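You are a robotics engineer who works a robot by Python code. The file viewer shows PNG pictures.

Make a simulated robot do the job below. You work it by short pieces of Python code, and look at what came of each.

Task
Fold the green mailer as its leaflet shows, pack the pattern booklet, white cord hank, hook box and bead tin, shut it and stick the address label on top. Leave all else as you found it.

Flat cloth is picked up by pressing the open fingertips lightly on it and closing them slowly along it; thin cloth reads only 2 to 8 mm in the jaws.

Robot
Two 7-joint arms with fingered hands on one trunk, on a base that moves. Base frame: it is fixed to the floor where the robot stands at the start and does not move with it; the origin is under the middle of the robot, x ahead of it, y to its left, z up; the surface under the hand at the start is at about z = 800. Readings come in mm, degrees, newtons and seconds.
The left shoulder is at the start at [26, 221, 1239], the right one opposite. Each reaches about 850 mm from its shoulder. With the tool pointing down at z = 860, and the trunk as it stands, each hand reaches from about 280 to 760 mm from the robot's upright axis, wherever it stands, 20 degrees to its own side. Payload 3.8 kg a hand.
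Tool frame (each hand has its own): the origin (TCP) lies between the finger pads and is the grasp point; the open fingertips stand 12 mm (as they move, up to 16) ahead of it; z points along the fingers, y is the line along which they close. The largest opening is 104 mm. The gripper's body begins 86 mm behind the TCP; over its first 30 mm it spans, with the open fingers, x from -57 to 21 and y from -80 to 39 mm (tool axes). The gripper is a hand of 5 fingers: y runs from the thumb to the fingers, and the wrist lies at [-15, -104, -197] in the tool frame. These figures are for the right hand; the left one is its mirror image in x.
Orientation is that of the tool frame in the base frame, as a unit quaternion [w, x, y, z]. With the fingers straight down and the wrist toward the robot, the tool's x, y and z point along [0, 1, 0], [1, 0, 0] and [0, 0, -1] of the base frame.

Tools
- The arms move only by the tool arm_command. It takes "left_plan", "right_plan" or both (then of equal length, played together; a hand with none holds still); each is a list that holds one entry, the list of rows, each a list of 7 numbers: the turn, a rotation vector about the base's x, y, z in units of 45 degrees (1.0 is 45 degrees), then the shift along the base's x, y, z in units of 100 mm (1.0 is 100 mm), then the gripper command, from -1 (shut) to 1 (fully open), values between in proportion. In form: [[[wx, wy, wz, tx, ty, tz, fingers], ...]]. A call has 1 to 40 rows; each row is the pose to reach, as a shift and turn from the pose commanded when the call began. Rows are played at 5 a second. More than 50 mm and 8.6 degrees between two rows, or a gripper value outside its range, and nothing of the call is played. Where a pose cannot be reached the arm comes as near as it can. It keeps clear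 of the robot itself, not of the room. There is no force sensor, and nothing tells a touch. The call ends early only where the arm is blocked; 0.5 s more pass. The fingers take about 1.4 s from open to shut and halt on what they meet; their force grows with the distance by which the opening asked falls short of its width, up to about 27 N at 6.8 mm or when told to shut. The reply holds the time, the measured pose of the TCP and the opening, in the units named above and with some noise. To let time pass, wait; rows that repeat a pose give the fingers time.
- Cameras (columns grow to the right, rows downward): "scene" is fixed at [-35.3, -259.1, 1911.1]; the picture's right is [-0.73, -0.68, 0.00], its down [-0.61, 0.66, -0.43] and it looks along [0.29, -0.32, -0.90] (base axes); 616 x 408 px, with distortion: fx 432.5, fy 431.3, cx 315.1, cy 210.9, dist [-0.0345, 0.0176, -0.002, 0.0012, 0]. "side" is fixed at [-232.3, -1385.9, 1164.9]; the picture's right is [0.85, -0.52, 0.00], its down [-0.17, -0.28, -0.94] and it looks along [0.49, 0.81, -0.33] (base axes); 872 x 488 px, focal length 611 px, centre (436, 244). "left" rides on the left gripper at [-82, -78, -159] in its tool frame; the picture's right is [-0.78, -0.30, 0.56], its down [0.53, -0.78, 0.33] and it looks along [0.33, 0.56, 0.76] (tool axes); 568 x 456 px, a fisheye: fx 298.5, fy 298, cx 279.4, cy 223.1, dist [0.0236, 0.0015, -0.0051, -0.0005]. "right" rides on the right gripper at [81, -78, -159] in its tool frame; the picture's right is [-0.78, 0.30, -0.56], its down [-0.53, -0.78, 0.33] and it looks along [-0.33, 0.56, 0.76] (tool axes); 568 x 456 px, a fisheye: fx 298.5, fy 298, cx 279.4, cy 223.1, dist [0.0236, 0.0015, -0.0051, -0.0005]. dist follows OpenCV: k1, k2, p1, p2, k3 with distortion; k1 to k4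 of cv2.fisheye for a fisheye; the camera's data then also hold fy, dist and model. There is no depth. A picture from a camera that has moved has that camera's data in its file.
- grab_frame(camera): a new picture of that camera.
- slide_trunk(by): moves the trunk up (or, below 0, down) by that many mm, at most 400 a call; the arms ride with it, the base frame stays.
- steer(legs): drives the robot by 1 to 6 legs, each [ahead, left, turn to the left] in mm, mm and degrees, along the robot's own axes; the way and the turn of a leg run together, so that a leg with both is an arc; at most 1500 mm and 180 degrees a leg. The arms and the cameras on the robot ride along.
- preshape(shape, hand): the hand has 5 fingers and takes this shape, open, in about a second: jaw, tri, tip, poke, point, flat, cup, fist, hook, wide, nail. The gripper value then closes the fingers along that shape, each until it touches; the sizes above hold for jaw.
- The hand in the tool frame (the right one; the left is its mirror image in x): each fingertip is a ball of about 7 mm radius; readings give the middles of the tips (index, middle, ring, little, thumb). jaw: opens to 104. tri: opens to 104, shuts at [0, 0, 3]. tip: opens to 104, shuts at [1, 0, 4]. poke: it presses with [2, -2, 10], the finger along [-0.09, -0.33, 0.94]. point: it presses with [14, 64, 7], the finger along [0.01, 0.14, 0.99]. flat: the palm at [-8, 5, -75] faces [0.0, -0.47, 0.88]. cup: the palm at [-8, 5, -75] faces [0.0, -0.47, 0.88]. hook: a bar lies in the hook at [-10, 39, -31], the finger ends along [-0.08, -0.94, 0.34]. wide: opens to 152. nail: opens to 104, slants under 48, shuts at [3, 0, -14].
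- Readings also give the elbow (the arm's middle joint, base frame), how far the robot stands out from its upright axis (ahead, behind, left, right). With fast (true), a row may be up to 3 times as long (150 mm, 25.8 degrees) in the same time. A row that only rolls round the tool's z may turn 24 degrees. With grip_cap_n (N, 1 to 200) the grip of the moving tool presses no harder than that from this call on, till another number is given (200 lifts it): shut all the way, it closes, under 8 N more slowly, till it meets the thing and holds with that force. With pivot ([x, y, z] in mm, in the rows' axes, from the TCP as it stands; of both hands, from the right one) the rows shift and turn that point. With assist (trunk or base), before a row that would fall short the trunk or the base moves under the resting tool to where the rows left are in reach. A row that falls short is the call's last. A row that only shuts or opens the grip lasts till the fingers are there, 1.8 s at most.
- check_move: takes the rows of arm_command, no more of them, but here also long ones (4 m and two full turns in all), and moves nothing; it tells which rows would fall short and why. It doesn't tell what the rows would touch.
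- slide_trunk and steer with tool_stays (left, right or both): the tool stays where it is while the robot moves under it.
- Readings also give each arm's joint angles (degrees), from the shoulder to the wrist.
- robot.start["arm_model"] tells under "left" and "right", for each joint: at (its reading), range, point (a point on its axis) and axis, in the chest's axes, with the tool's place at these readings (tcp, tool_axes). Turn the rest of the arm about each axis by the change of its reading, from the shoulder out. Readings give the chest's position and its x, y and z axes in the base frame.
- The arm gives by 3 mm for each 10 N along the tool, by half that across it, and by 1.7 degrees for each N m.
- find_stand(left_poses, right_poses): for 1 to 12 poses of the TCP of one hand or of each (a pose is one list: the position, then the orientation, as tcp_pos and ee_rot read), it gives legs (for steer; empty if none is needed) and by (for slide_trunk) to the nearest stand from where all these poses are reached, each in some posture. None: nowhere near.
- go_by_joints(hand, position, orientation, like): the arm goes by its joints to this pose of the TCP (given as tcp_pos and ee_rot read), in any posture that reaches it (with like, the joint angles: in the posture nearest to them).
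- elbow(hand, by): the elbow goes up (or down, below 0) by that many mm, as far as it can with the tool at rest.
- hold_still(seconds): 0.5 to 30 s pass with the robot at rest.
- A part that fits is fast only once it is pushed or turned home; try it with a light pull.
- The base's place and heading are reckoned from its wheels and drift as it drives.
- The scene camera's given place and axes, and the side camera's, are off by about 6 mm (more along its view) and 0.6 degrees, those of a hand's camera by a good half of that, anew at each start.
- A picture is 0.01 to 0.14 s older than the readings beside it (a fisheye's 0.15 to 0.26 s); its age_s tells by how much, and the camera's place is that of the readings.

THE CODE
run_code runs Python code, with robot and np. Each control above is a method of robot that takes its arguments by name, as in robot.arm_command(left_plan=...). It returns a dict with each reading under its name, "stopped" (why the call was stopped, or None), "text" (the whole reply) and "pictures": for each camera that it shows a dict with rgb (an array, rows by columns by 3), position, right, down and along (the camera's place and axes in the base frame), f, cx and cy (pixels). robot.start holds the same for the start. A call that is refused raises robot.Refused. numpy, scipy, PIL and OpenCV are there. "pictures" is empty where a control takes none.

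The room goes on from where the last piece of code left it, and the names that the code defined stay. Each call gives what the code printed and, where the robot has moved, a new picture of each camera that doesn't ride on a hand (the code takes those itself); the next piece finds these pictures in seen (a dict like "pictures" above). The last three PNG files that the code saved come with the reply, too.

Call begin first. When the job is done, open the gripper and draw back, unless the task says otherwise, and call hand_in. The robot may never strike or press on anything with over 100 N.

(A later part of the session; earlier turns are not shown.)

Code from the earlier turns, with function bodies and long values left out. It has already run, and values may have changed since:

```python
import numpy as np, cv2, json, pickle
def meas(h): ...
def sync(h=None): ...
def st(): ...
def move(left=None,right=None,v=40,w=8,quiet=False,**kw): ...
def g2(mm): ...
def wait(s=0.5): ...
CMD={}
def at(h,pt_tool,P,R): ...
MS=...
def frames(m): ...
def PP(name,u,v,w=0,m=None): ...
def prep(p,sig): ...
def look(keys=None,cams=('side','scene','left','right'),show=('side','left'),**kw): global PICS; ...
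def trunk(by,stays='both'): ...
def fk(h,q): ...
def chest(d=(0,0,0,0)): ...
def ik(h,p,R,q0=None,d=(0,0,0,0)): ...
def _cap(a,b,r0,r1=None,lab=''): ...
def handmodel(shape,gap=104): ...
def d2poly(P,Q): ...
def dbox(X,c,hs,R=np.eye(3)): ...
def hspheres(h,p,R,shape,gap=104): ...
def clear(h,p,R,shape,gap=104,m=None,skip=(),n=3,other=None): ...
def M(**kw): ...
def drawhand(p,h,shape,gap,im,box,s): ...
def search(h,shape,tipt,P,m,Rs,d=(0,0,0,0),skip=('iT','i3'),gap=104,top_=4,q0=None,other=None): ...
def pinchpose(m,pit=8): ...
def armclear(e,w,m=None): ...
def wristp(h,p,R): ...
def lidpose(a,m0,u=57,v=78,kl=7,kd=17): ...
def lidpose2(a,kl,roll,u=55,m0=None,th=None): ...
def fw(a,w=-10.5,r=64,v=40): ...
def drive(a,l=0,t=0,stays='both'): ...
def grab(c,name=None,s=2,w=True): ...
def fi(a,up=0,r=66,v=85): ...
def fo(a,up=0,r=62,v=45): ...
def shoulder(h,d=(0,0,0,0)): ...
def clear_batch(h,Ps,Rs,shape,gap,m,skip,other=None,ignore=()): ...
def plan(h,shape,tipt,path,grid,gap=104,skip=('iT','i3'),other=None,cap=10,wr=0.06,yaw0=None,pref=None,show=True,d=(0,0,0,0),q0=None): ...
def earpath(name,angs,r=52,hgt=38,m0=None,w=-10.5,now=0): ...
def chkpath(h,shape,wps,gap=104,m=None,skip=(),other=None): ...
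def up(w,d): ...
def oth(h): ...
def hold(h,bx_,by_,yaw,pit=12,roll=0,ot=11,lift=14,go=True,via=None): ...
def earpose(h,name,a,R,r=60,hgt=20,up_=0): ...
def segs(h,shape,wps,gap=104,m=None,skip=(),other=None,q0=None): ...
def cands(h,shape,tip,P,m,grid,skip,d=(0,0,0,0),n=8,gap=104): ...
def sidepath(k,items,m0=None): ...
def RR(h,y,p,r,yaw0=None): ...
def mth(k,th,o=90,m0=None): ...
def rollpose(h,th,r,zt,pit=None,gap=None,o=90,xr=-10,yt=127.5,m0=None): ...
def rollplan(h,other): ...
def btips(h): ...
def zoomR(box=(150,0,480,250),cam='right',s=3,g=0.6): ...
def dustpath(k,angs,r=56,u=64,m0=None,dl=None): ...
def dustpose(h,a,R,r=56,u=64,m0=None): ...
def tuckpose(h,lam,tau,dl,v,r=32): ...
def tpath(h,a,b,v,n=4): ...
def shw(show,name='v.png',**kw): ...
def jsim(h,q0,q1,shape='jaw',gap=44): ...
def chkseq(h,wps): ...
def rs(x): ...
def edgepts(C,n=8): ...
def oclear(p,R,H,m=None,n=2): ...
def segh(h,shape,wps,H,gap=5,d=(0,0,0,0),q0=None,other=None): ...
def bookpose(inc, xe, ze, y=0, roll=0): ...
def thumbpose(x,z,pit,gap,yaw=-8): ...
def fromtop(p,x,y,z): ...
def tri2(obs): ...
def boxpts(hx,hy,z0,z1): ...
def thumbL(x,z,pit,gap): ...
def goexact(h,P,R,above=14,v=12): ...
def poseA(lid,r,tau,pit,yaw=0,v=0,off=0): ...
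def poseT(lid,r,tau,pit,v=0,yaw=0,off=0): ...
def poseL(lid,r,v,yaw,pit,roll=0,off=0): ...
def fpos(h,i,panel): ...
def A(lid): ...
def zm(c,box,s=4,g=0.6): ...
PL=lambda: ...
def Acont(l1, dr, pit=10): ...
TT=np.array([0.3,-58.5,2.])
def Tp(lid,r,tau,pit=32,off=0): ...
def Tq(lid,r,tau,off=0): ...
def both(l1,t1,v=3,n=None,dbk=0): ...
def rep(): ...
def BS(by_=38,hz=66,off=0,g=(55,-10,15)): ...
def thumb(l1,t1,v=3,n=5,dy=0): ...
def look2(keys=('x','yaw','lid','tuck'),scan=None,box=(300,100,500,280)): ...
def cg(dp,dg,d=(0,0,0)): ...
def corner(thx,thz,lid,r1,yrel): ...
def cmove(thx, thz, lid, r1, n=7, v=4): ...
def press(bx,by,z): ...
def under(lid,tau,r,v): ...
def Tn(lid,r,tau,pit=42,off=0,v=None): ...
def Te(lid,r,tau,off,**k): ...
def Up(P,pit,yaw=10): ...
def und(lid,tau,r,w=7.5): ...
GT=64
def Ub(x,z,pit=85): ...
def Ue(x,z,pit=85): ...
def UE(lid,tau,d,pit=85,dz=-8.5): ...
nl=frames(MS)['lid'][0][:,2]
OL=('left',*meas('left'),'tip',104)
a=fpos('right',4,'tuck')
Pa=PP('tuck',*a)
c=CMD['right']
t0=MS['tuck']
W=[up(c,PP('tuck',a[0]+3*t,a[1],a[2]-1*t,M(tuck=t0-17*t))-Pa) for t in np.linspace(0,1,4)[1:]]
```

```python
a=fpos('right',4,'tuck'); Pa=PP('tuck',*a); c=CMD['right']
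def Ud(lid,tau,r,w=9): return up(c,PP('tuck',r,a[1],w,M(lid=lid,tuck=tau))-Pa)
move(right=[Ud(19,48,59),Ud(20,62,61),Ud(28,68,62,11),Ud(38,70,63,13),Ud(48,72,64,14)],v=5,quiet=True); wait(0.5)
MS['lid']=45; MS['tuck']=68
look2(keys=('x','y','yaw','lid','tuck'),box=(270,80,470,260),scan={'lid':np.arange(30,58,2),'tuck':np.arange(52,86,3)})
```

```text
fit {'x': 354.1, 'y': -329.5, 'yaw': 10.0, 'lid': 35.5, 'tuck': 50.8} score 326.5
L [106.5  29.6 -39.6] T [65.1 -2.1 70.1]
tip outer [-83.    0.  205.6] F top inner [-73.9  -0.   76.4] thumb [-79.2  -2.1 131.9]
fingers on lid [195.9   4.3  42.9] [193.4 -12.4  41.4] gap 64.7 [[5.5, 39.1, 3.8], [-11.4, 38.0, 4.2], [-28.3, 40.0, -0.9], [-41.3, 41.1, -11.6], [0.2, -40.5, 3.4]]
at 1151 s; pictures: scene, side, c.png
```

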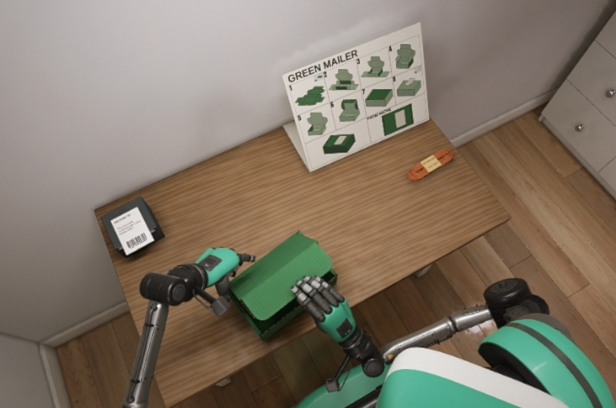

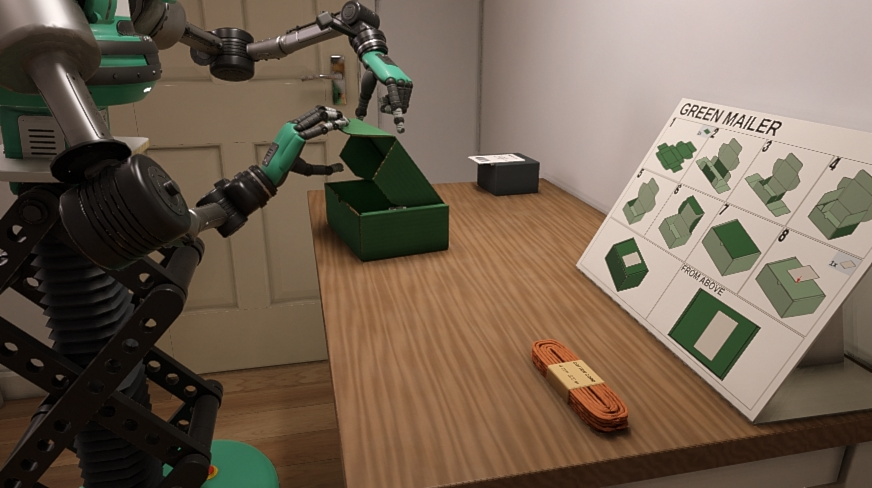

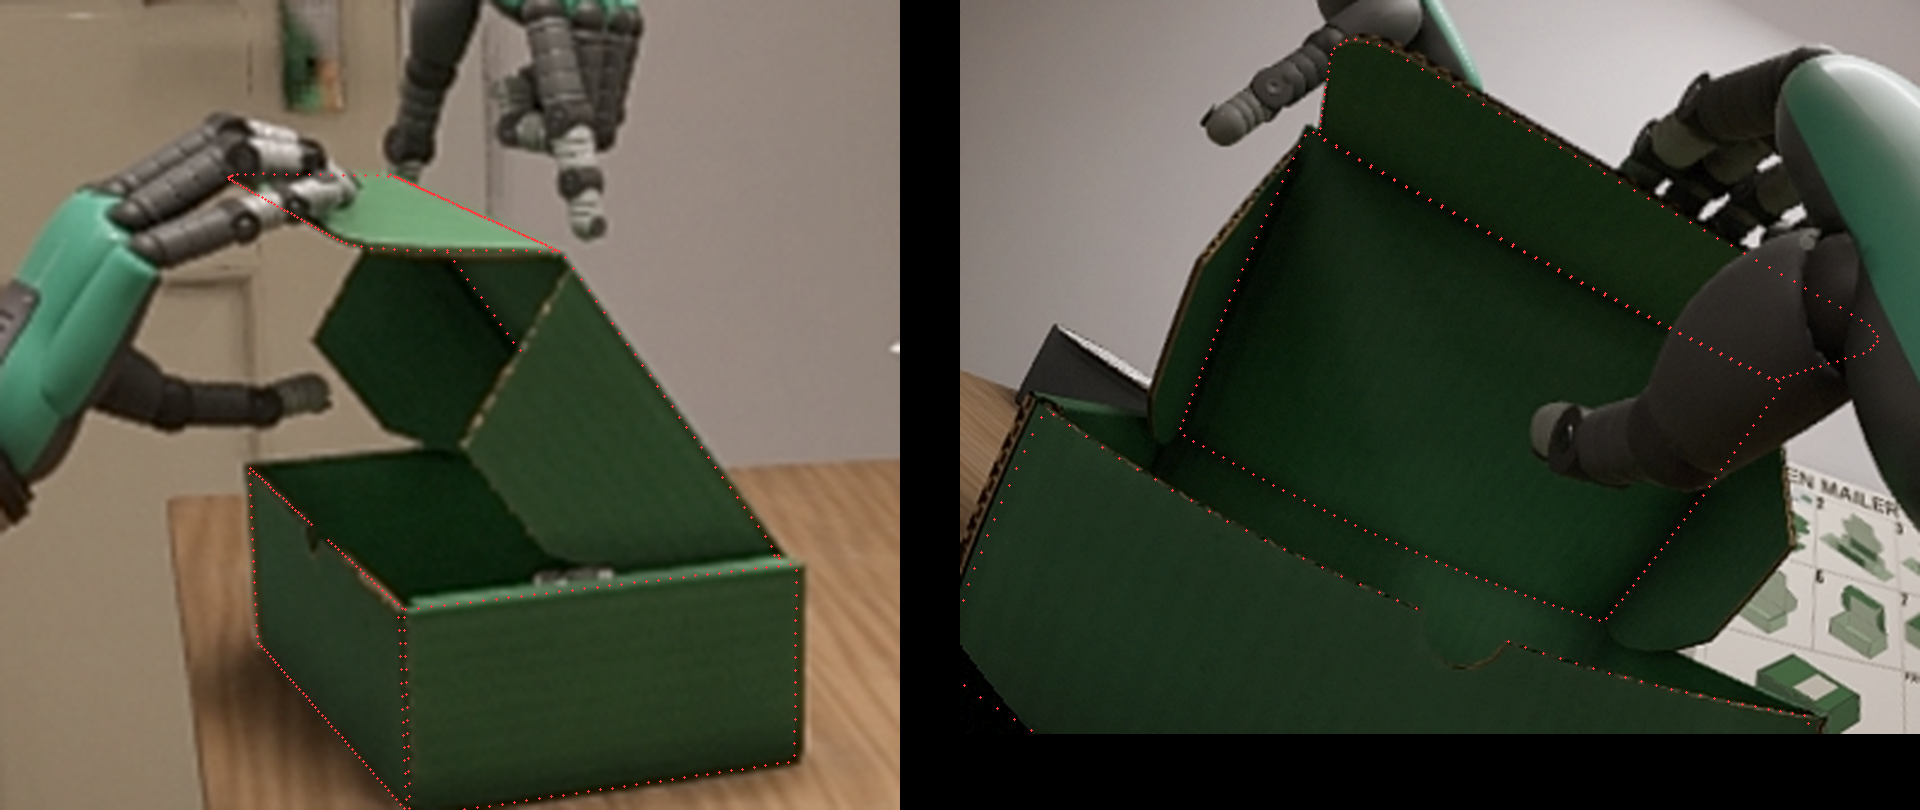

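```python
p,R=CMD['right']
move(right=[(p+[-4,0,28],R,1.0)],v=5,quiet=True)
move(right=[(p+[-32,-5,30],R)],v=8,quiet=True)
move(left=[up(CMD['left'],[25,70,0])],v=15,quiet=True)
look(['x','y','yaw','Bk','lid','tuck'],cams=('side','scene','left','right'),show=('side','left'),scan={'lid':np.arange(16,40,2),'tuck':np.arange(36,56,3)})
trunk(90)
wA,mA,PA=poseA(MS['lid'],18,MS['tuck'],10,0,v=10,off=14)
wR=[(np.array([235,-345,1060.]),RR('right',5,70,0)),(np.array([240,-345,1100.]),RR('right',3,45,0)),(np.r_[wA[0][:2],1085],RR('right',0,25,0)),up(wA,[0,0,15]),wA]
segs('right','jaw',wR,gap=104,other=('left',*meas('left'),'tip',104)); print(chkseq('right',wR))
```

```text
fit {'x': 354.1, 'y': -329.4, 'yaw': 10.3, 'Bk': 89.8, 'lid': 36.0, 'tuck': 49.6} score 664.2
None [-381.0, 75.0] []
left p [ 385.2 -173.   988.8] err [ 1.9  2.4 -0.6] ang 0.2 gap 97.7 tip q [46, 50, -48, 85, 93, -66, -33] elb [  63.   57. 1180.]
right p [ 244.8 -349.  1004.6] err [ 1.4  2.1 -1. ] ang 0.3 gap 101.0 jaw q [25, 30, -94, 98, -105, -82, 122] elb [   5. -715. 1067.]
  [235, -345, 1060] (42.6, 'tuck', 'tT') [25, 36, -91, 121, -85, -75, 99] e0 (223.8, 'tuck')
  [240, -345, 1100] (48.1, 'tuck', 'tT') [31, 32, -80, 139, -42, -83, 70] e0 (257.5, 'tuck')
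  [268, -332, 1085] (64.9, 'tuck', 'tT') [34, 21, -68, 132, -15, -93, 60] e0 (228.7, 'tuck')
  [268, -332, 1033] (28.8, 'tuck', 'mT') [33, 18, -63, 125, -1, -95, 56] e0 (202.9, 'tuck')
  [268, -332, 1018] (13.8, 'tuck', 'mT') [32, 19, -64, 124, -2, -93, 57] e0 (196.8, 'tuck')
every row is in reach
right fingertips at the last pose, as now bent (base frame): [[212.0, -400.0, 1025.0], [212.0, -417.0, 1025.0], [209.0, -434.0, 1029.0], [200.0, -447.0, 1046.0], [97.0, -390.0, 1006.0]]
at 1166 s; pictures: scene, side, v.png
```

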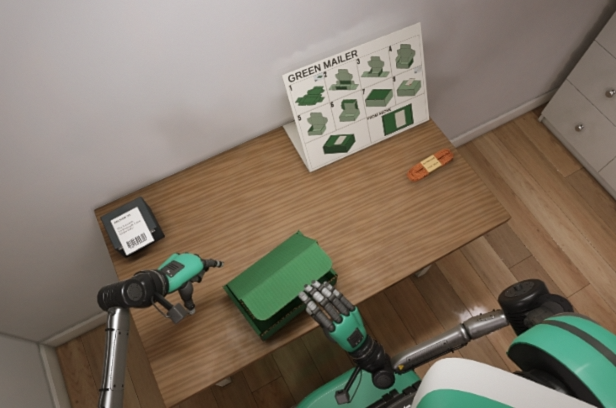

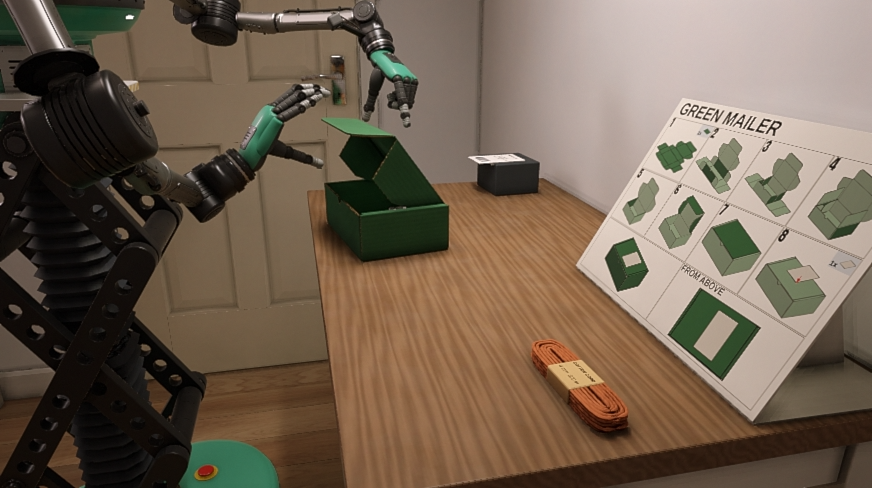

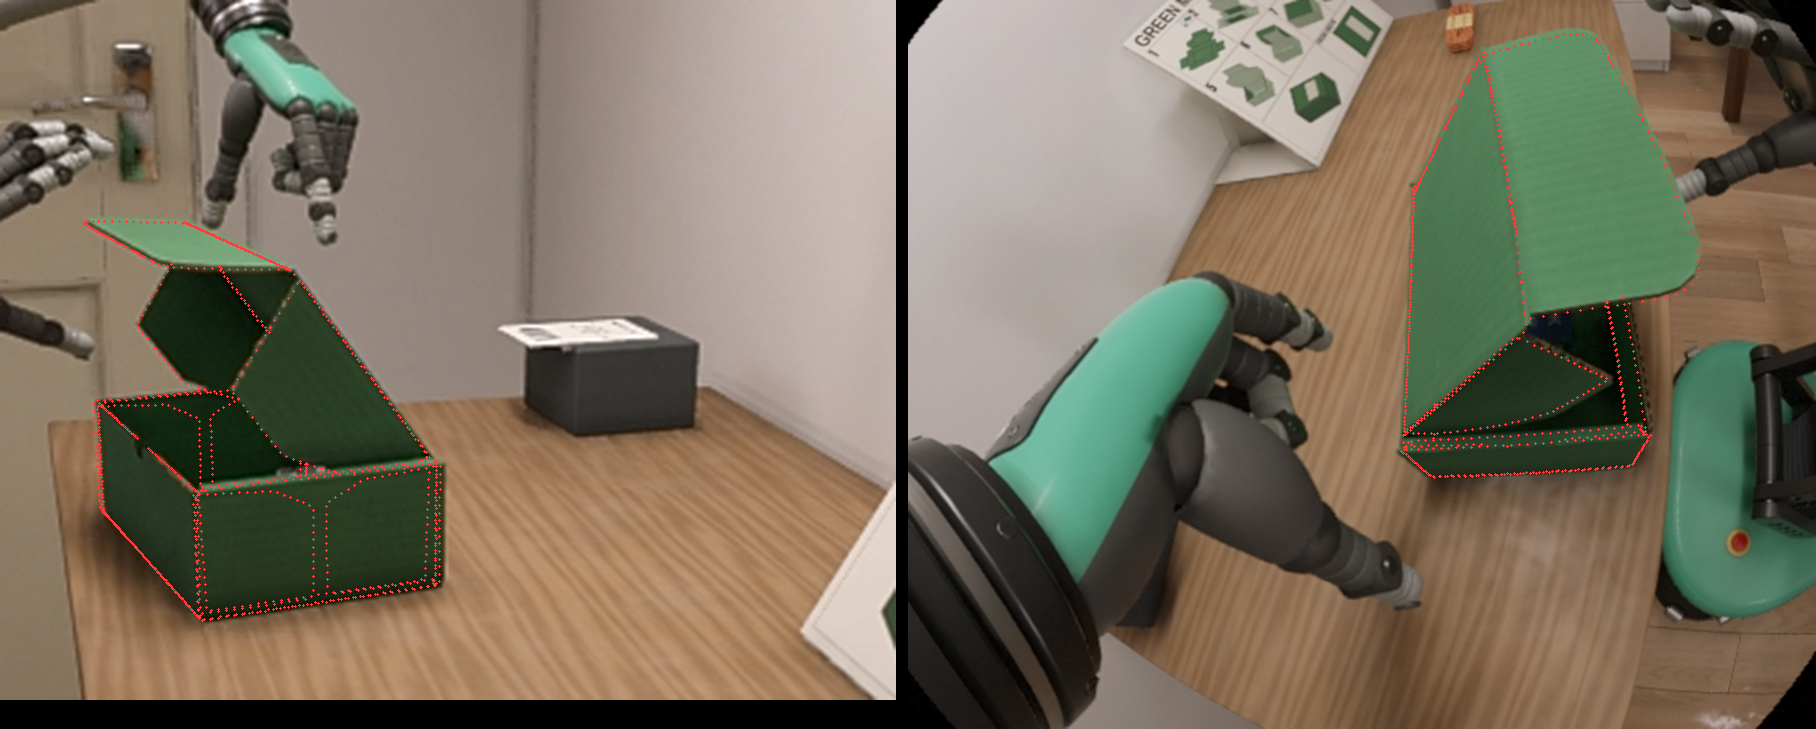

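```python
Rk=CMD['right'][1]
def Pk(P): return (at('right',TT,P,Rk),Rk)
P0=PP('base',-100,60,42); P1=PP('base',-86,60,42)
wK=[Pk(P0+[-12,-30,45]),Pk(P0),Pk(P1),Pk(P1+[30,0,0])]
segs('right','jaw',wK[:3],gap=104); print(chkseq('right',wK))
move(right=wK[:2],v=14,quiet=True); move(right=wK[2:],v=4,quiet=True); wait(0.5)
move(right=[Pk(P1+[5,0,0])],v=8,quiet=True)
MS['x']+=27; MS['yaw']-=6
look(['x','y','yaw','Bk','lid','tuck'],cams=('side','scene','left'),show=('side','left'),scan={'x':np.arange(366,392,3),'yaw':np.arange(-2,11,2),'y':np.arange(-345,-315,4)})
```

```text
[236, -318, 949] (10.5, 'tuck', 'mT') [22, 19, -95, 80, -107, -87, 127] e0 (165.2, 'table')
  [248, -288, 904] (9.2, 'tuck', 'mT') [21, 7, -95, 59, -107, -90, 135] e0 (143.9, 'table')
  [262, -285, 904] (1.1, 'F', 'tT') [22, 6, -94, 57, -106, -89, 137] e0 (130.2, 'table')
right hand would fall short: row 2, 3, 4 (row 2: the arm would meet the robot's body; short by 38.0 mm and 0.0 degrees; another posture of the arm reaches the last pose; with assist the robot looks for a place from which the rows are in reach)
right fingertips at the last pose, as now bent (base frame): [[200.0, -355.0, 960.0], [201.0, -372.0, 962.0], [197.0, -389.0, 962.0], [179.0, -403.0, 960.0], [189.0, -361.0, 844.0]]
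NOTE None ["right hand out of reach, approached as far as the arm can: row 7 (row 7: the arm would meet the robot's body; short by 11.0 mm and 0.0 degrees)"]
NOTE None ["right hand out of reach, approached as far as the arm can: row 1 (row 1: the arm would meet the robot's body; short by 3.0 mm and 0.0 degrees)"]
NOTE None ["right hand out of reach, approached as far as the arm can: row 1 (row 1: the arm would meet the robot's body; short by 7.0 mm and 0.0 degrees)"]
fit {'x': 354.4, 'y': -329.6, 'yaw': 10.4, 'Bk': 89.4, 'lid': 37.0, 'tuck': 45.0} score 513.5
at 1173 s; pictures: scene, side, v.png
```

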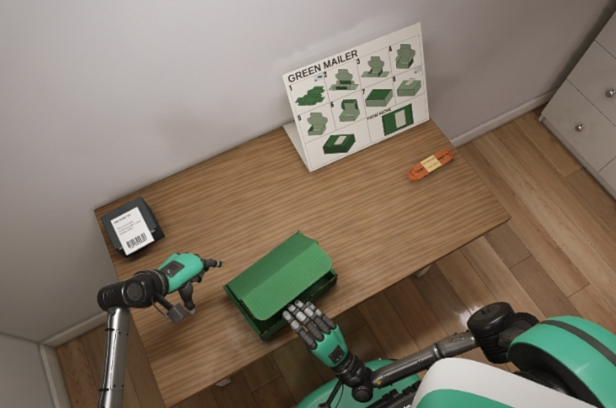

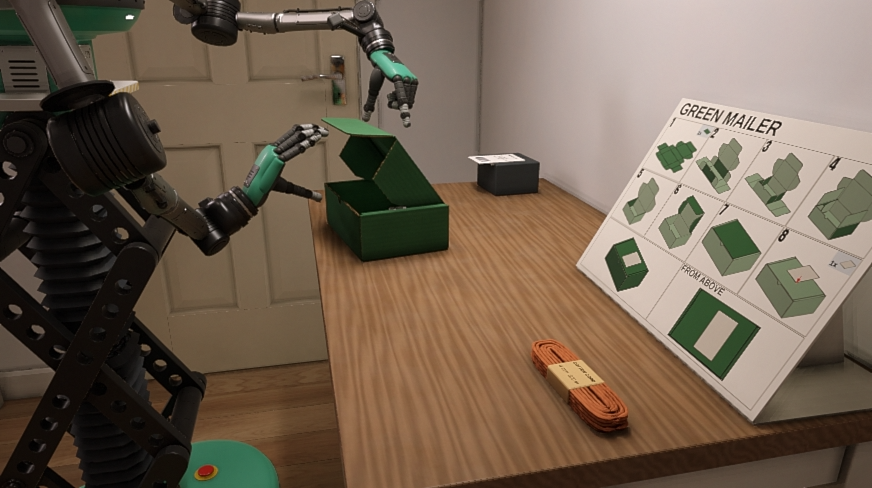

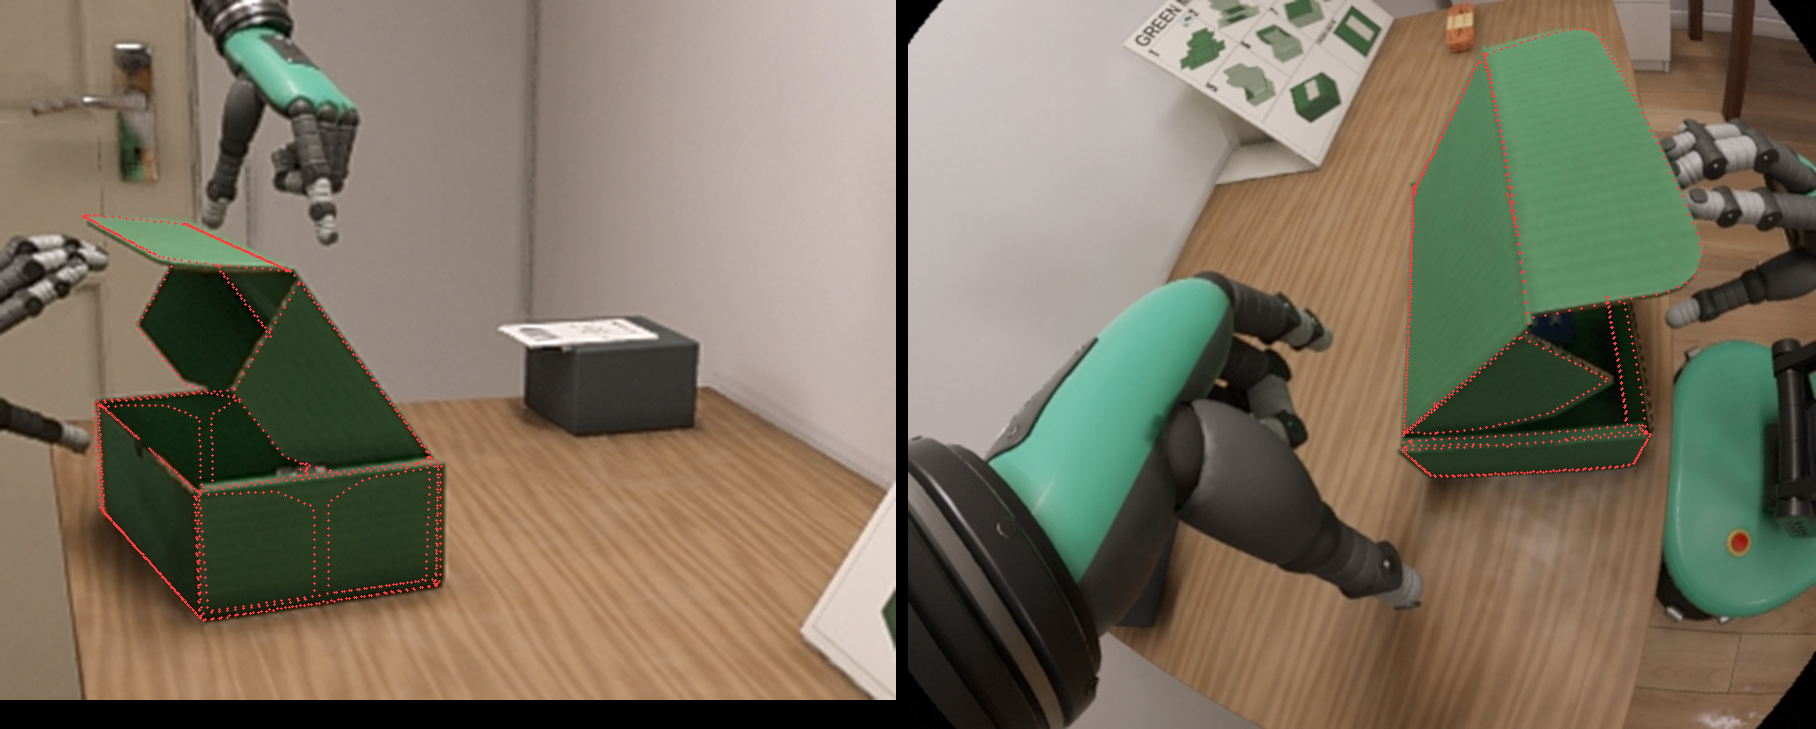

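```python
st(); sync('right')
MS['tuck']=49.6; MS['lid']=36.3
wA,mA,PA=poseA(MS['lid'],18,MS['tuck'],10,0,v=15,off=14)
wR=[(np.array([238,-345,950.]),Rk),(np.array([240,-349,1005.]),Rk),(np.array([235,-345,1060.]),RR('right',5,70,0)),(np.array([245,-345,1100.]),RR('right',3,45,0)),(np.r_[wA[0][:2],1085],RR('right',0,25,0)),up(wA,[0,0,15]),wA]
segs('right','jaw',wR,gap=104,other=('left',*meas('left'),'tip',104)); print(chkseq('right',wR))
```

```text
left p [ 385.7 -172.3  990.4] err [2.4 3.1 1. ] ang 0.2 gap 97.7 tip q [46, 51, -48, 85, 93, -66, -33] elb [  65.   58. 1186.]
right p [ 241.  -306.2  933.7] err [-0.   0.1  0. ] ang 0.1 gap 101.0 jaw q [22, 16, -95, 74, -107, -87, 130] elb [ 1.00e+00 -6.45e+02  1.04e+03]
  [238, -345, 950] (10.9, 'tuck', 'mT') [22, 24, -95, 83, -107, -87, 129] e0 (163.7, 'table')
  [240, -349, 1005] (16.7, 'tuck', 'mT') [24, 30, -93, 98, -105, -83, 121] e0 (186.3, 'table')
  [235, -345, 1060] (44.5, 'tuck', 'tT') [25, 36, -90, 121, -85, -75, 99] e0 (225.1, 'tuck')
  [245, -345, 1100] (48.5, 'tuck', 'tT') [27, 32, -77, 139, -43, -80, 68] e0 (255.2, 'tuck')
  [269, -328, 1085] (64.5, 'tuck', 'tT') [32, 19, -66, 132, -17, -93, 57] e0 (228.2, 'tuck')
  [269, -328, 1034] (28.8, 'tuck', 'mT') [30, 16, -61, 124, -4, -95, 53] e0 (202.8, 'tuck')
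  [269, -328, 1019] (13.8, 'tuck', 'mT') [29, 17, -62, 123, -5, -93, 54] e0 (196.6, 'tuck')
every row is in reach
right fingertips at the last pose, as now bent (base frame): [[213.0, -397.0, 1026.0], [212.0, -414.0, 1026.0], [210.0, -431.0, 1030.0], [201.0, -444.0, 1047.0], [98.0, -388.0, 1007.0]]
at 1176 s; pictures: scene, side
```

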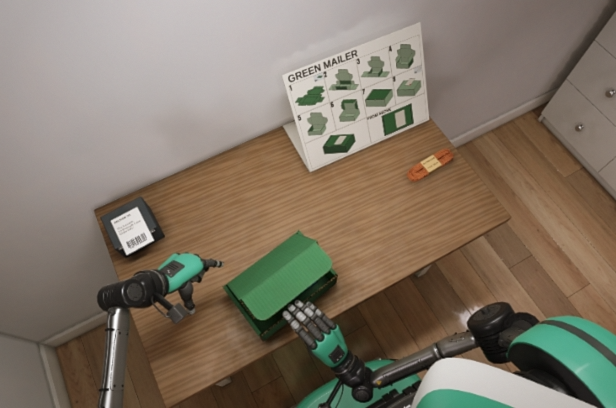

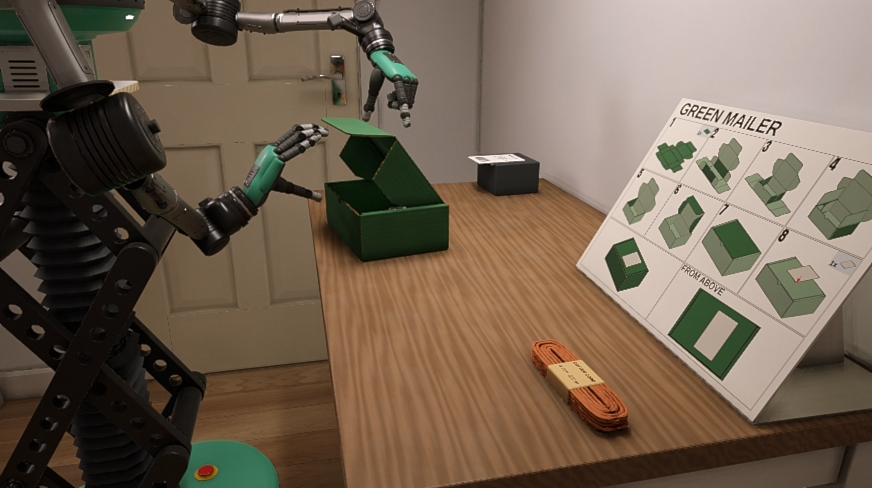

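```python
ok=move(right=wR[:2],v=12,quiet=True)
ok=ok and move(right=wR[2:],v=20,w=6)
if ok:
    wait(0.5); eR=meas('right')[0]-CMD['right'][0]; print(eR.round(1))
    def A2(lid,t): w=poseA(lid,18-2*t,50+2*min(1,3*t),10,0,v=15)[0]; return (w[0]-eR+[6*t,0,0],w[1])
    move(right=[A2(36.3+16*t,t) for t in np.linspace(0,1,7)],v=4,quiet=True); wait(0.5)
    MS['lid']=52; MS['x']+=5
    look(['x','y','yaw','Bk','lid','tuck'],cams=('side','scene','left','right'),show=('side','left'),scan={'lid':np.arange(44,58,2),'tuck':np.arange(46,62,3),'x':np.arange(352,366,3)})
    print(fpos('right',0,'tuck'))
```

```text
left p [ 385.7 -172.6  990.5] err [2.3 2.9 1.1] ang 0.2 gap 97.7 tip q [46, 51, -48, 85, 93, -66, -33] elb [  65.   58. 1186.]
right p [ 269.5 -327.5 1018.7] err [ 0.9  0.1 -0.1] ang 0.3 gap 101.0 jaw q [28, 16, -61, 123, -5, -93, 53] elb [  43. -653. 1062.]
[1.1 0.3 0.3]
fit {'x': 354.2, 'y': -329.1, 'yaw': 10.6, 'Bk': 89.7, 'lid': 52.8, 'tuck': 47.3} score 612.5
[  8.9  20.5 -11.4]
at 1192 s; pictures: scene, side, v.png
```

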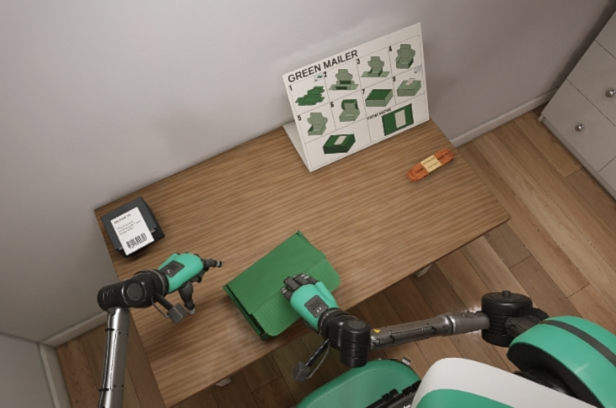

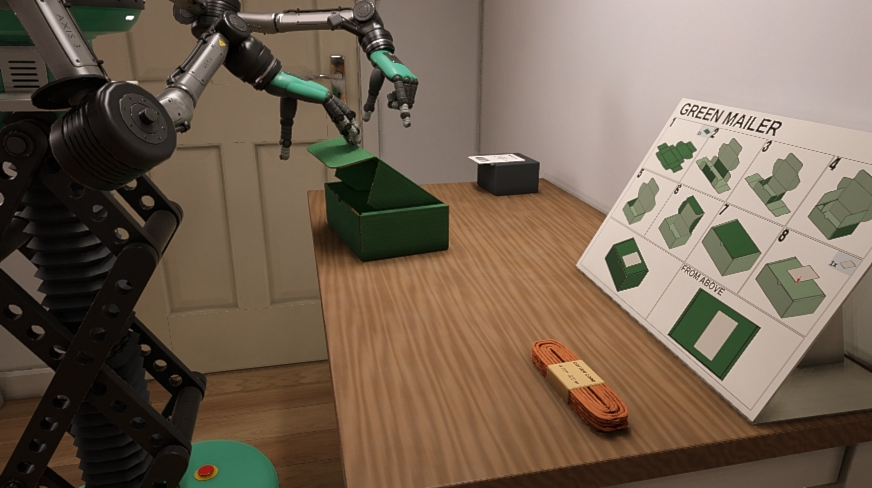

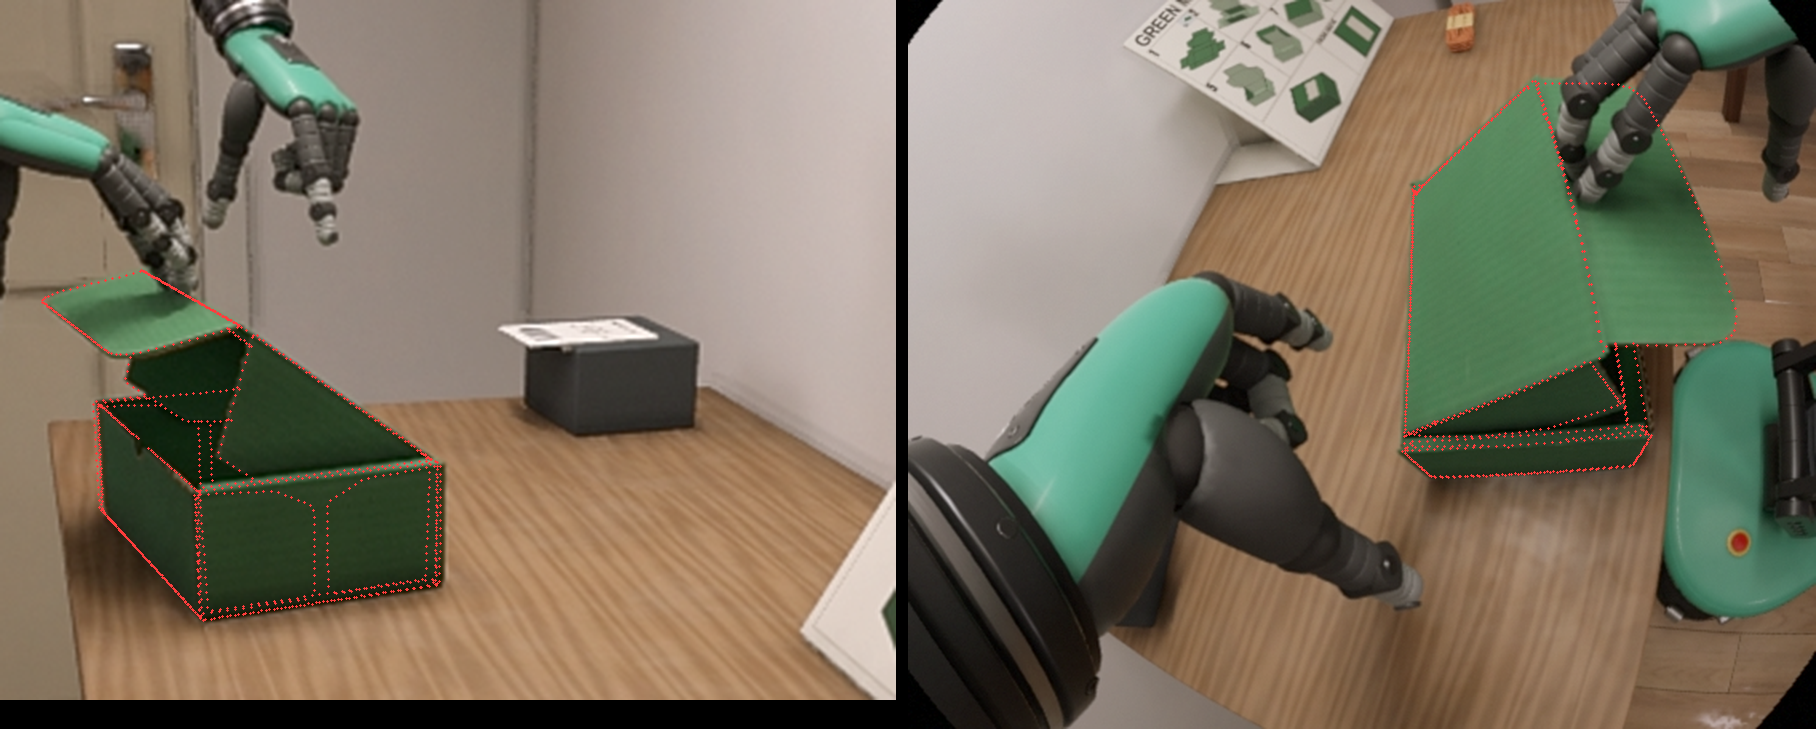

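```python
Rb,pb=frames(MS)['base']; VY=17
def CG(T2,F2):
    # thumb ball and finger balls (box x,z) -> pose and gap
    d=np.array(F2,float)-T2; L=np.linalg.norm(d); pit=np.degrees(np.arctan2(d[1],d[0])); g=L-14
    R=RR('right',0,pit,0); Rb,pb=frames(MS)['base']; c=(np.array(T2,float)+F2)/2
    return (pb+Rb@[c[0],VY,c[1]]-R@[0,0,3.2]-eR,R,g2(min(g,104)))
def bz(P): Rb,pb=frames(MS)['base']; return ((P-pb)@Rb)[[0,2]]
def Fp(lid,r1,w=-10.2): return bz(PP('lid',r1,0,w,M(lid=lid)))
def Tp2(lid,tau,r,w=-10.7): return bz(PP('tuck',r,0,w,M(lid=lid,tuck=tau)))
a=(fpos('right',0,'lid')+fpos('right',1,'lid'))/2; print(a,btips('right')[[0,1,4]])
def FG(F2,pit,g): return CG(F2-(g+14)*np.array([np.cos(np.radians(pit)),np.sin(np.radians(pit))]),F2)
W=[FG(Fp(53.5,153,-10.5),6,104),FG(Fp(53.5,142),2,104),FG(Fp(53.5,122),-8,100),FG(Fp(53.5,104),-16,92)]
for w in W:
    q,e,pts=ik('right',w[0],w[1]); print(w[0].round(),q.round().astype(int).tolist(),round(e),clear('right',w[0],w[1],'jaw',(w[2]+1)*52,M(lid=53.5),skip=('iT','mT'),n=3))
print(chkseq('right',W)); print(Tp2(53.5,48,58),Fp(53.5,104))
for lid,tau,r in ((54,48,60),(54,70,58),(55,90,56),(56,105,55),(66,105,52),(72,102,40)):
    w=CG(Tp2(lid,tau,r),Fp(lid,100)); q,e,pts=ik('right',w[0],w[1]); print(lid,tau,w[0].round(),round((w[2]+1)*52),q.round().astype(int).tolist(),round(e),clear('right',w[0],w[1],'jaw',(w[2]+1)*52,M(lid=lid,tuck=tau),skip=('iT','mT','tT'),n=3,other=('left',*BS(36,66),'tip',104)))
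```

```text
[160.9   12.1   -2.45] [[ -52.1   20.5  175.9]
 [ -48.2    3.7  174.8]
 [-166.4   14.6  156.2]]
[ 252. -331.  975.] [24, 18, -62, 121, -5, -90, 54] 0 [(3.9, 'lid', 'rT'), (4.0, 'tuck', 'rT'), (77.3, 'dL', 'i3')]
[ 261. -329.  973.] [26, 16, -60, 118, -1, -91, 52] 0 [(2.4, 'lid', 'rT'), (3.7, 'tuck', 'rT'), (76.0, 'dL', 'i3')]
[ 280. -326.  971.] [30, 10, -55, 108, 9, -96, 47] 0 [(2.6, 'lid', 'rT'), (15.9, 'tuck', 'tT'), (75.9, 'dL', 'i3')]
[ 300. -322.  967.] [34, 5, -51, 98, 16, -99, 43] 0 [(2.6, 'lid', 'rT'), (11.6, 'tuck', 'tT'), (76.0, 'dL', 'i3')]
every row is in reach
right fingertips at the last pose, as now bent (base frame): [[241.0, -401.0, 949.0], [241.0, -418.0, 948.0], [240.0, -435.0, 951.0], [240.0, -449.0, 969.0], [129.0, -393.0, 982.0]]
[-101.43853967  163.93959313] [ -1.19331644 145.89482255]
54 48 [ 300. -322.  959.] 93 [32, 8, -53, 101, 12, -94, 45] 0 [(2.6, 'lid', 'rT'), (6.7, 'tuck', 't3'), (47.1, 'o:cam', 'palm')]
54 70 [ 303. -321.  948.] 84 [29, 13, -59, 107, 2, -85, 51] 0 [(2.4, 'lid', 'rT'), (6.3, 'tuck', 't3'), (52.7, 'o:cam', 'palm')]
55 90 [ 308. -321.  938.] 73 [26, 17, -64, 109, -11, -76, 58] 0 [(2.2, 'lid', 'rT'), (5.9, 'tuck', 't3'), (45.8, 'F', 't3')]
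56 105 [ 312. -320.  932.] 64 [24, 20, -67, 109, -22, -69, 65] 0 [(1.9, 'lid', 'rT'), (5.6, 'tuck', 't3'), (33.4, 'F', 't3')]
66 105 [ 306. -321.  913.] 62 [22, 22, -72, 106, -36, -65, 76] 0 [(2.1, 'lid', 'rT'), (5.6, 'tuck', 't3'), (10.2, 'F', 't3')]
72 102 [ 303. -322.  906.] 57 [22, 21, -71, 106, -33, -65, 74] 0 [(2.5, 'lid', 'rT'), (5.1, 'tuck', 't3'), (7.6, 'F', 't3')]
at 1194 s; pictures: scene, side
```

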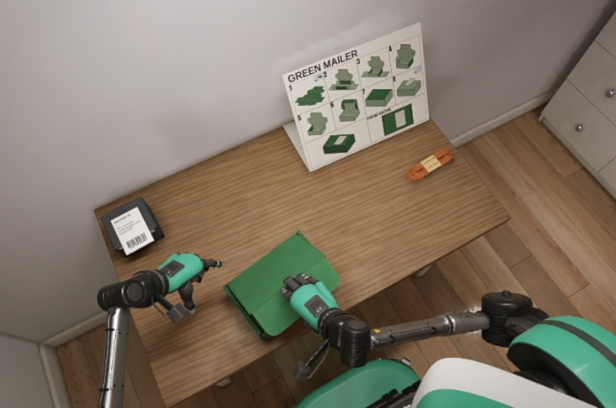

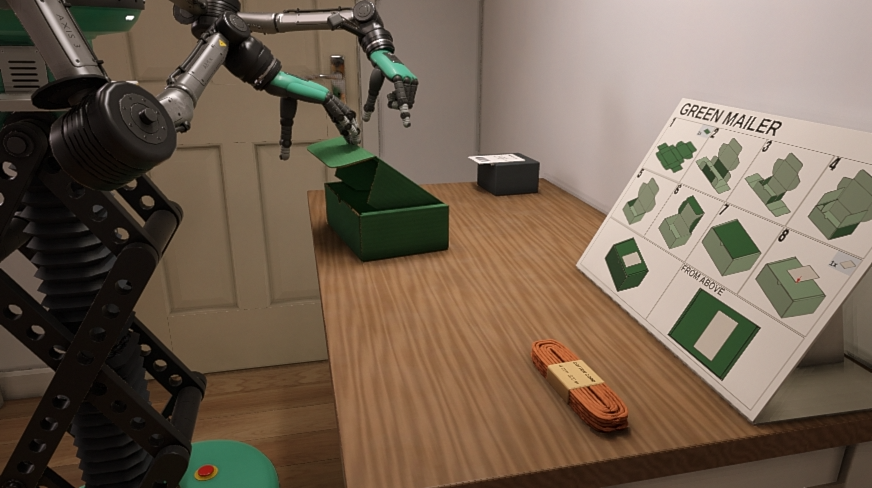

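```python
move(right=W,v=4,w=3,grip_cap_n=8); wait(0.5)
look(['x','y','yaw','Bk','lid','tuck'],cams=('side','scene','left','right'),show=('side','left'),scan={'lid':np.arange(44,62,2),'tuck':np.arange(42,58,3),'x':np.arange(352,390,3)})
print(fpos('right',0,'lid'),fpos('right',1,'lid'),fpos('right',4,'tuck'))
```

```text
left p [ 385.8 -172.3  990.4] err [2.5 3.2 1. ] ang 0.2 gap 97.7 tip q [46, 51, -48, 85, 93, -66, -33] elb [  65.   58. 1186.]
right p [ 301.8 -322.8  966.6] err [ 2.2 -0.7  0.1] ang 0.5 gap 93.9 jaw q [41, 10, -58, 98, 24, -96, 50] elb [ 101. -622. 1099.]
fit {'x': 403.5, 'y': -320.9, 'yaw': 9.2, 'Bk': 89.9, 'lid': 65.0, 'tuck': 45.7} score 556.0
[144.4  21.   -9.2] [144.    3.8  -9.2] [ 76.8  13.  -68.1]
at 1203 s; pictures: scene, side, v.png
```

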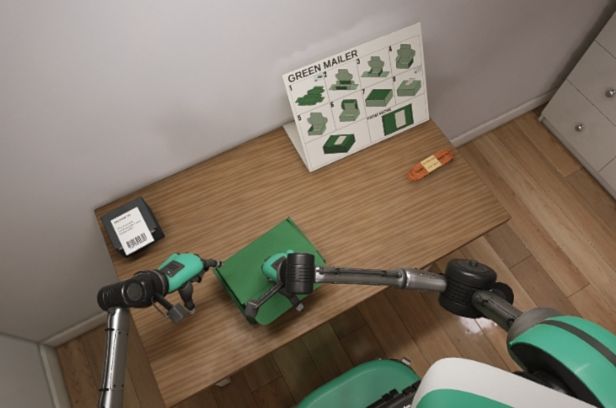

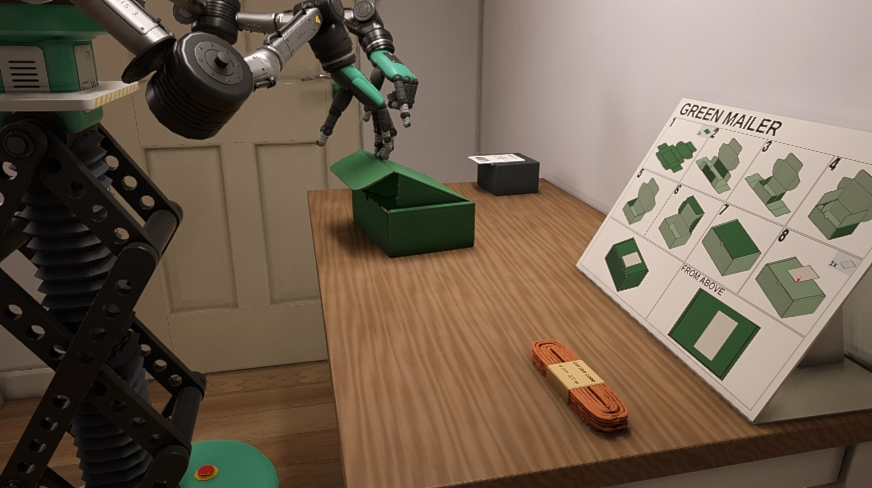

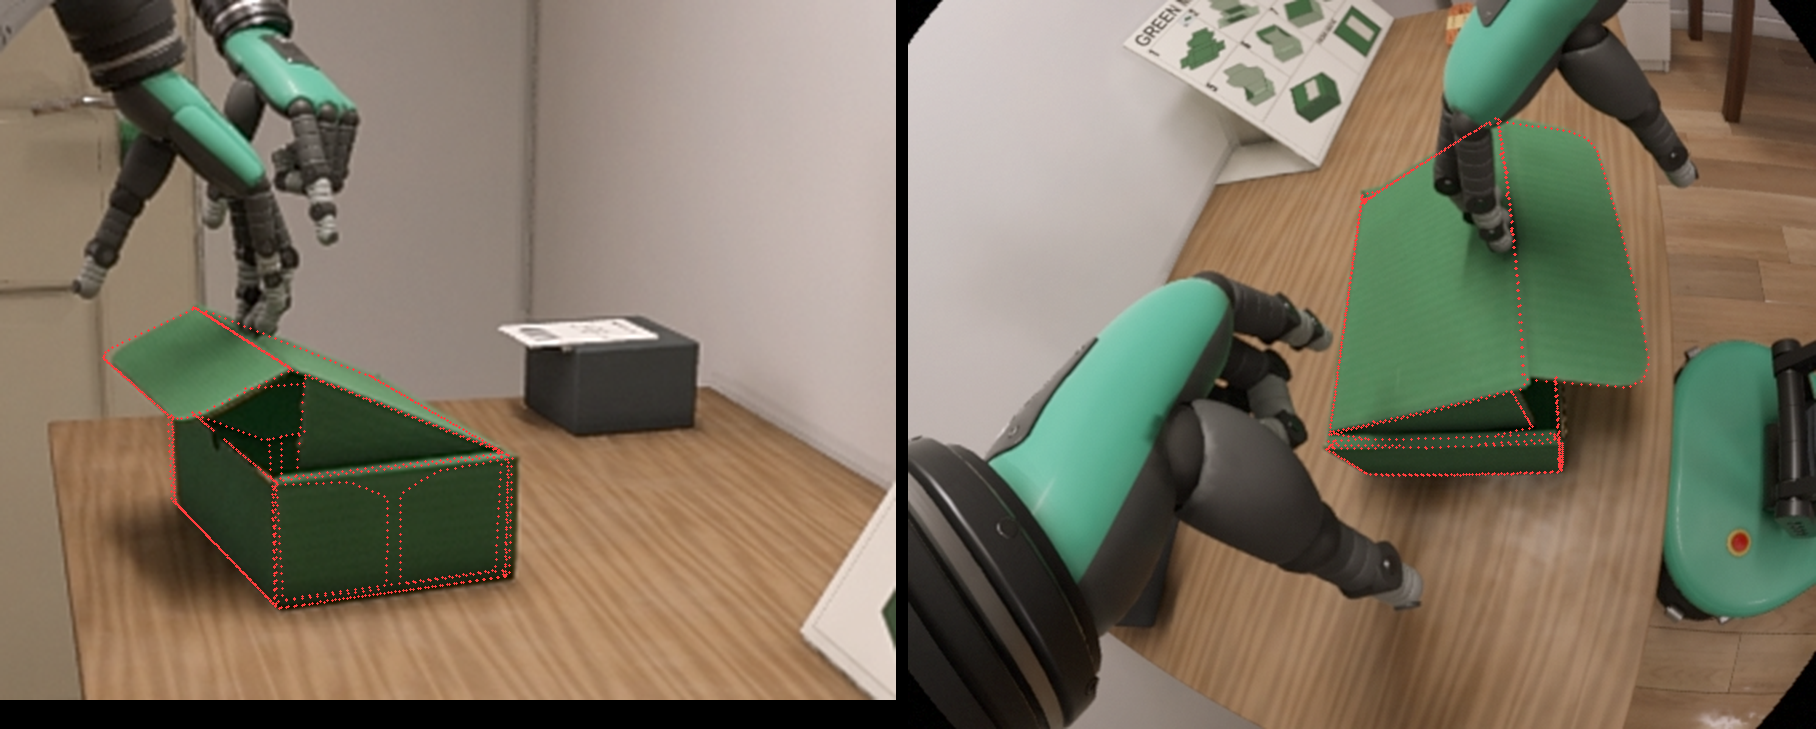

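```python
OR=('right',*meas('right'),'jaw',94)
wb1=BS(30,66,off=9,g=(62,-10,13)); wL=[np.array([0]) if False else (np.array([440,-190,965.]),wb1[1]),up(wb1,[0,0,55]),up(wb1,[0,0,22]),wb1]
segs('left','tip',wL,gap=104,other=OR); print(chkseq('left',wL)); print(clear('left',*BS(30,66,g=(62,-10,13)),'tip',104,M(lid=55),skip=('iT','i3')))
```

```text
[440, -190, 965] (58.5, 'lid', 'iT') [58, 34, -56, 62, 85, -73, -31] e0 (241.3, 'lid')
  [460, -232, 937] (38.7, 'lid', 'iT') [60, 25, -58, 51, 83, -69, -34] e0 (205.1, 'lid')
  [460, -232, 904] (10.3, 'Bk', 'iT') [59, 22, -58, 44, 83, -66, -38] e0 (181.0, 'lid')
  [460, -232, 882] (5.7, 'Bk', 'iT') [58, 19, -58, 39, 83, -65, -42] e0 (165.0, 'dL')
every row is in reach
left fingertips at the last pose, as now bent (base frame): [[388.0, -416.0, 870.0], [389.0, -358.0, 926.0], [405.0, -351.0, 931.0], [417.0, -346.0, 935.0], [350.0, -306.0, 891.0]]
[(4.1, 'Bk', 'i2'), (4.1, 'lid', 'i2'), (6.3, 'dL', 't2')]
at 1205 s; pictures: scene, side
```

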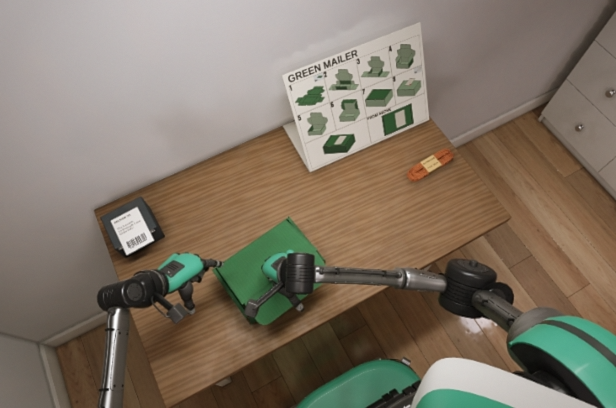

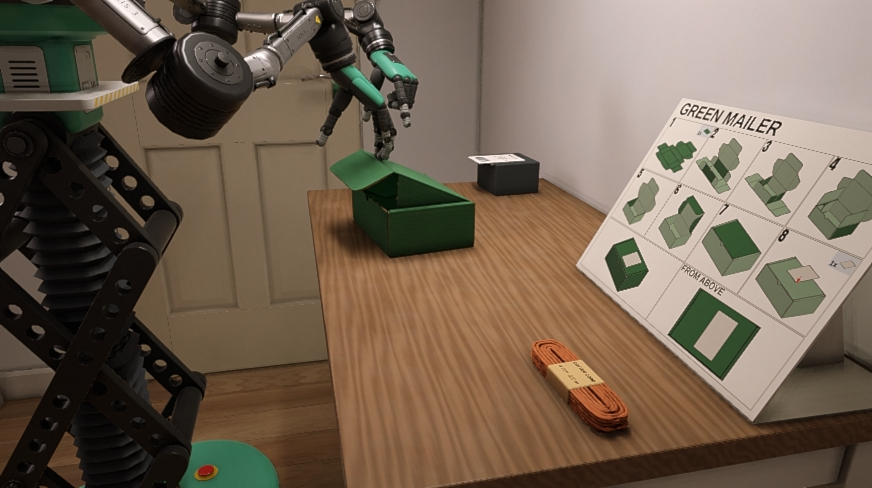

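```python
move(left=wL,v=14,quiet=True); wait(0.5)
eL=meas('left')[0]-CMD['left'][0]
wb=BS(30,66,off=-2.0,g=(62,-10,13)); move(left=[(wb[0]-eL,wb[1])],v=3,quiet=True); wait(0.5); print(btips('left')[[0,4]])
VY=22; eR=np.array([1.5,0,0.5])
W=[FG(Fp(61,135),-16,92),FG(Fp(57,120),-16,92),FG(Fp(55,102),-17,92)]
for w in W:
    q,e,pts=ik('right',w[0],w[1]); print(w[0].round(),q.round().astype(int).tolist(),round(e),clear('right',w[0],w[1],'jaw',92,M(lid=55),skip=('iT','mT','rT'),n=2,other=('left',*meas('left'),'tip',104)))
move(right=W,v=4,w=3); wait(0.5)
MS['lid']=55
look(['x','y','yaw','Bk','lid','tuck'],cams=('side','scene','left','right'),show=('side','right'),scan={'lid':np.arange(48,66,2),'tuck':np.arange(42,58,3)})
print(fpos('right',0,'lid'),fpos('right',1,'lid'),fpos('right',4,'tuck'),btips('left')[[0,4]])
```

```text
[[ 87.2  27.4  65.1]
 [ 31.9 130.   85.7]]
[ 312. -313.  970.] [43, 7, -58, 94, 24, -96, 50] 0 [(-8.1, 'lid', 'i3'), (3.0, 'tuck', 'r3')]
[ 330. -310.  970.] [45, 6, -57, 89, 24, -94, 49] 0 [(-0.0, 'lid', 'm3'), (19.9, 'tuck', 'i3')]
[ 348. -307.  964.] [46, 4, -57, 83, 25, -92, 46] 0 [(4.1, 'lid', 'm3'), (13.0, 'tuck', 'tT')]
left p [ 450.5 -233.3  881.2] err [ 3.8  2.8 -0.4] ang 0.4 gap 97.7 tip q [55, 22, -56, 46, 81, -65, -38] elb [ 140.  -70. 1161.]
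right p [ 349.3 -308.8  964.7] err [ 1.7 -1.4  0.9] ang 0.4 gap 93.7 jaw q [46, 4, -56, 83, 25, -92, 46] elb [ 119. -592. 1115.]
fit {'x': 405.8, 'y': -321.7, 'yaw': 8.8, 'Bk': 91.5, 'lid': 52.6, 'tuck': 46.8} score 469.6
[101.7  27.3  -8.3] [102.3  10.8  -8. ] [ 57.1  20.8 -22.4] [[ 84.8  29.   65.1]
 [ 28.9 131.3  85.7]]
at 1221 s; pictures: scene, side, v.png
```

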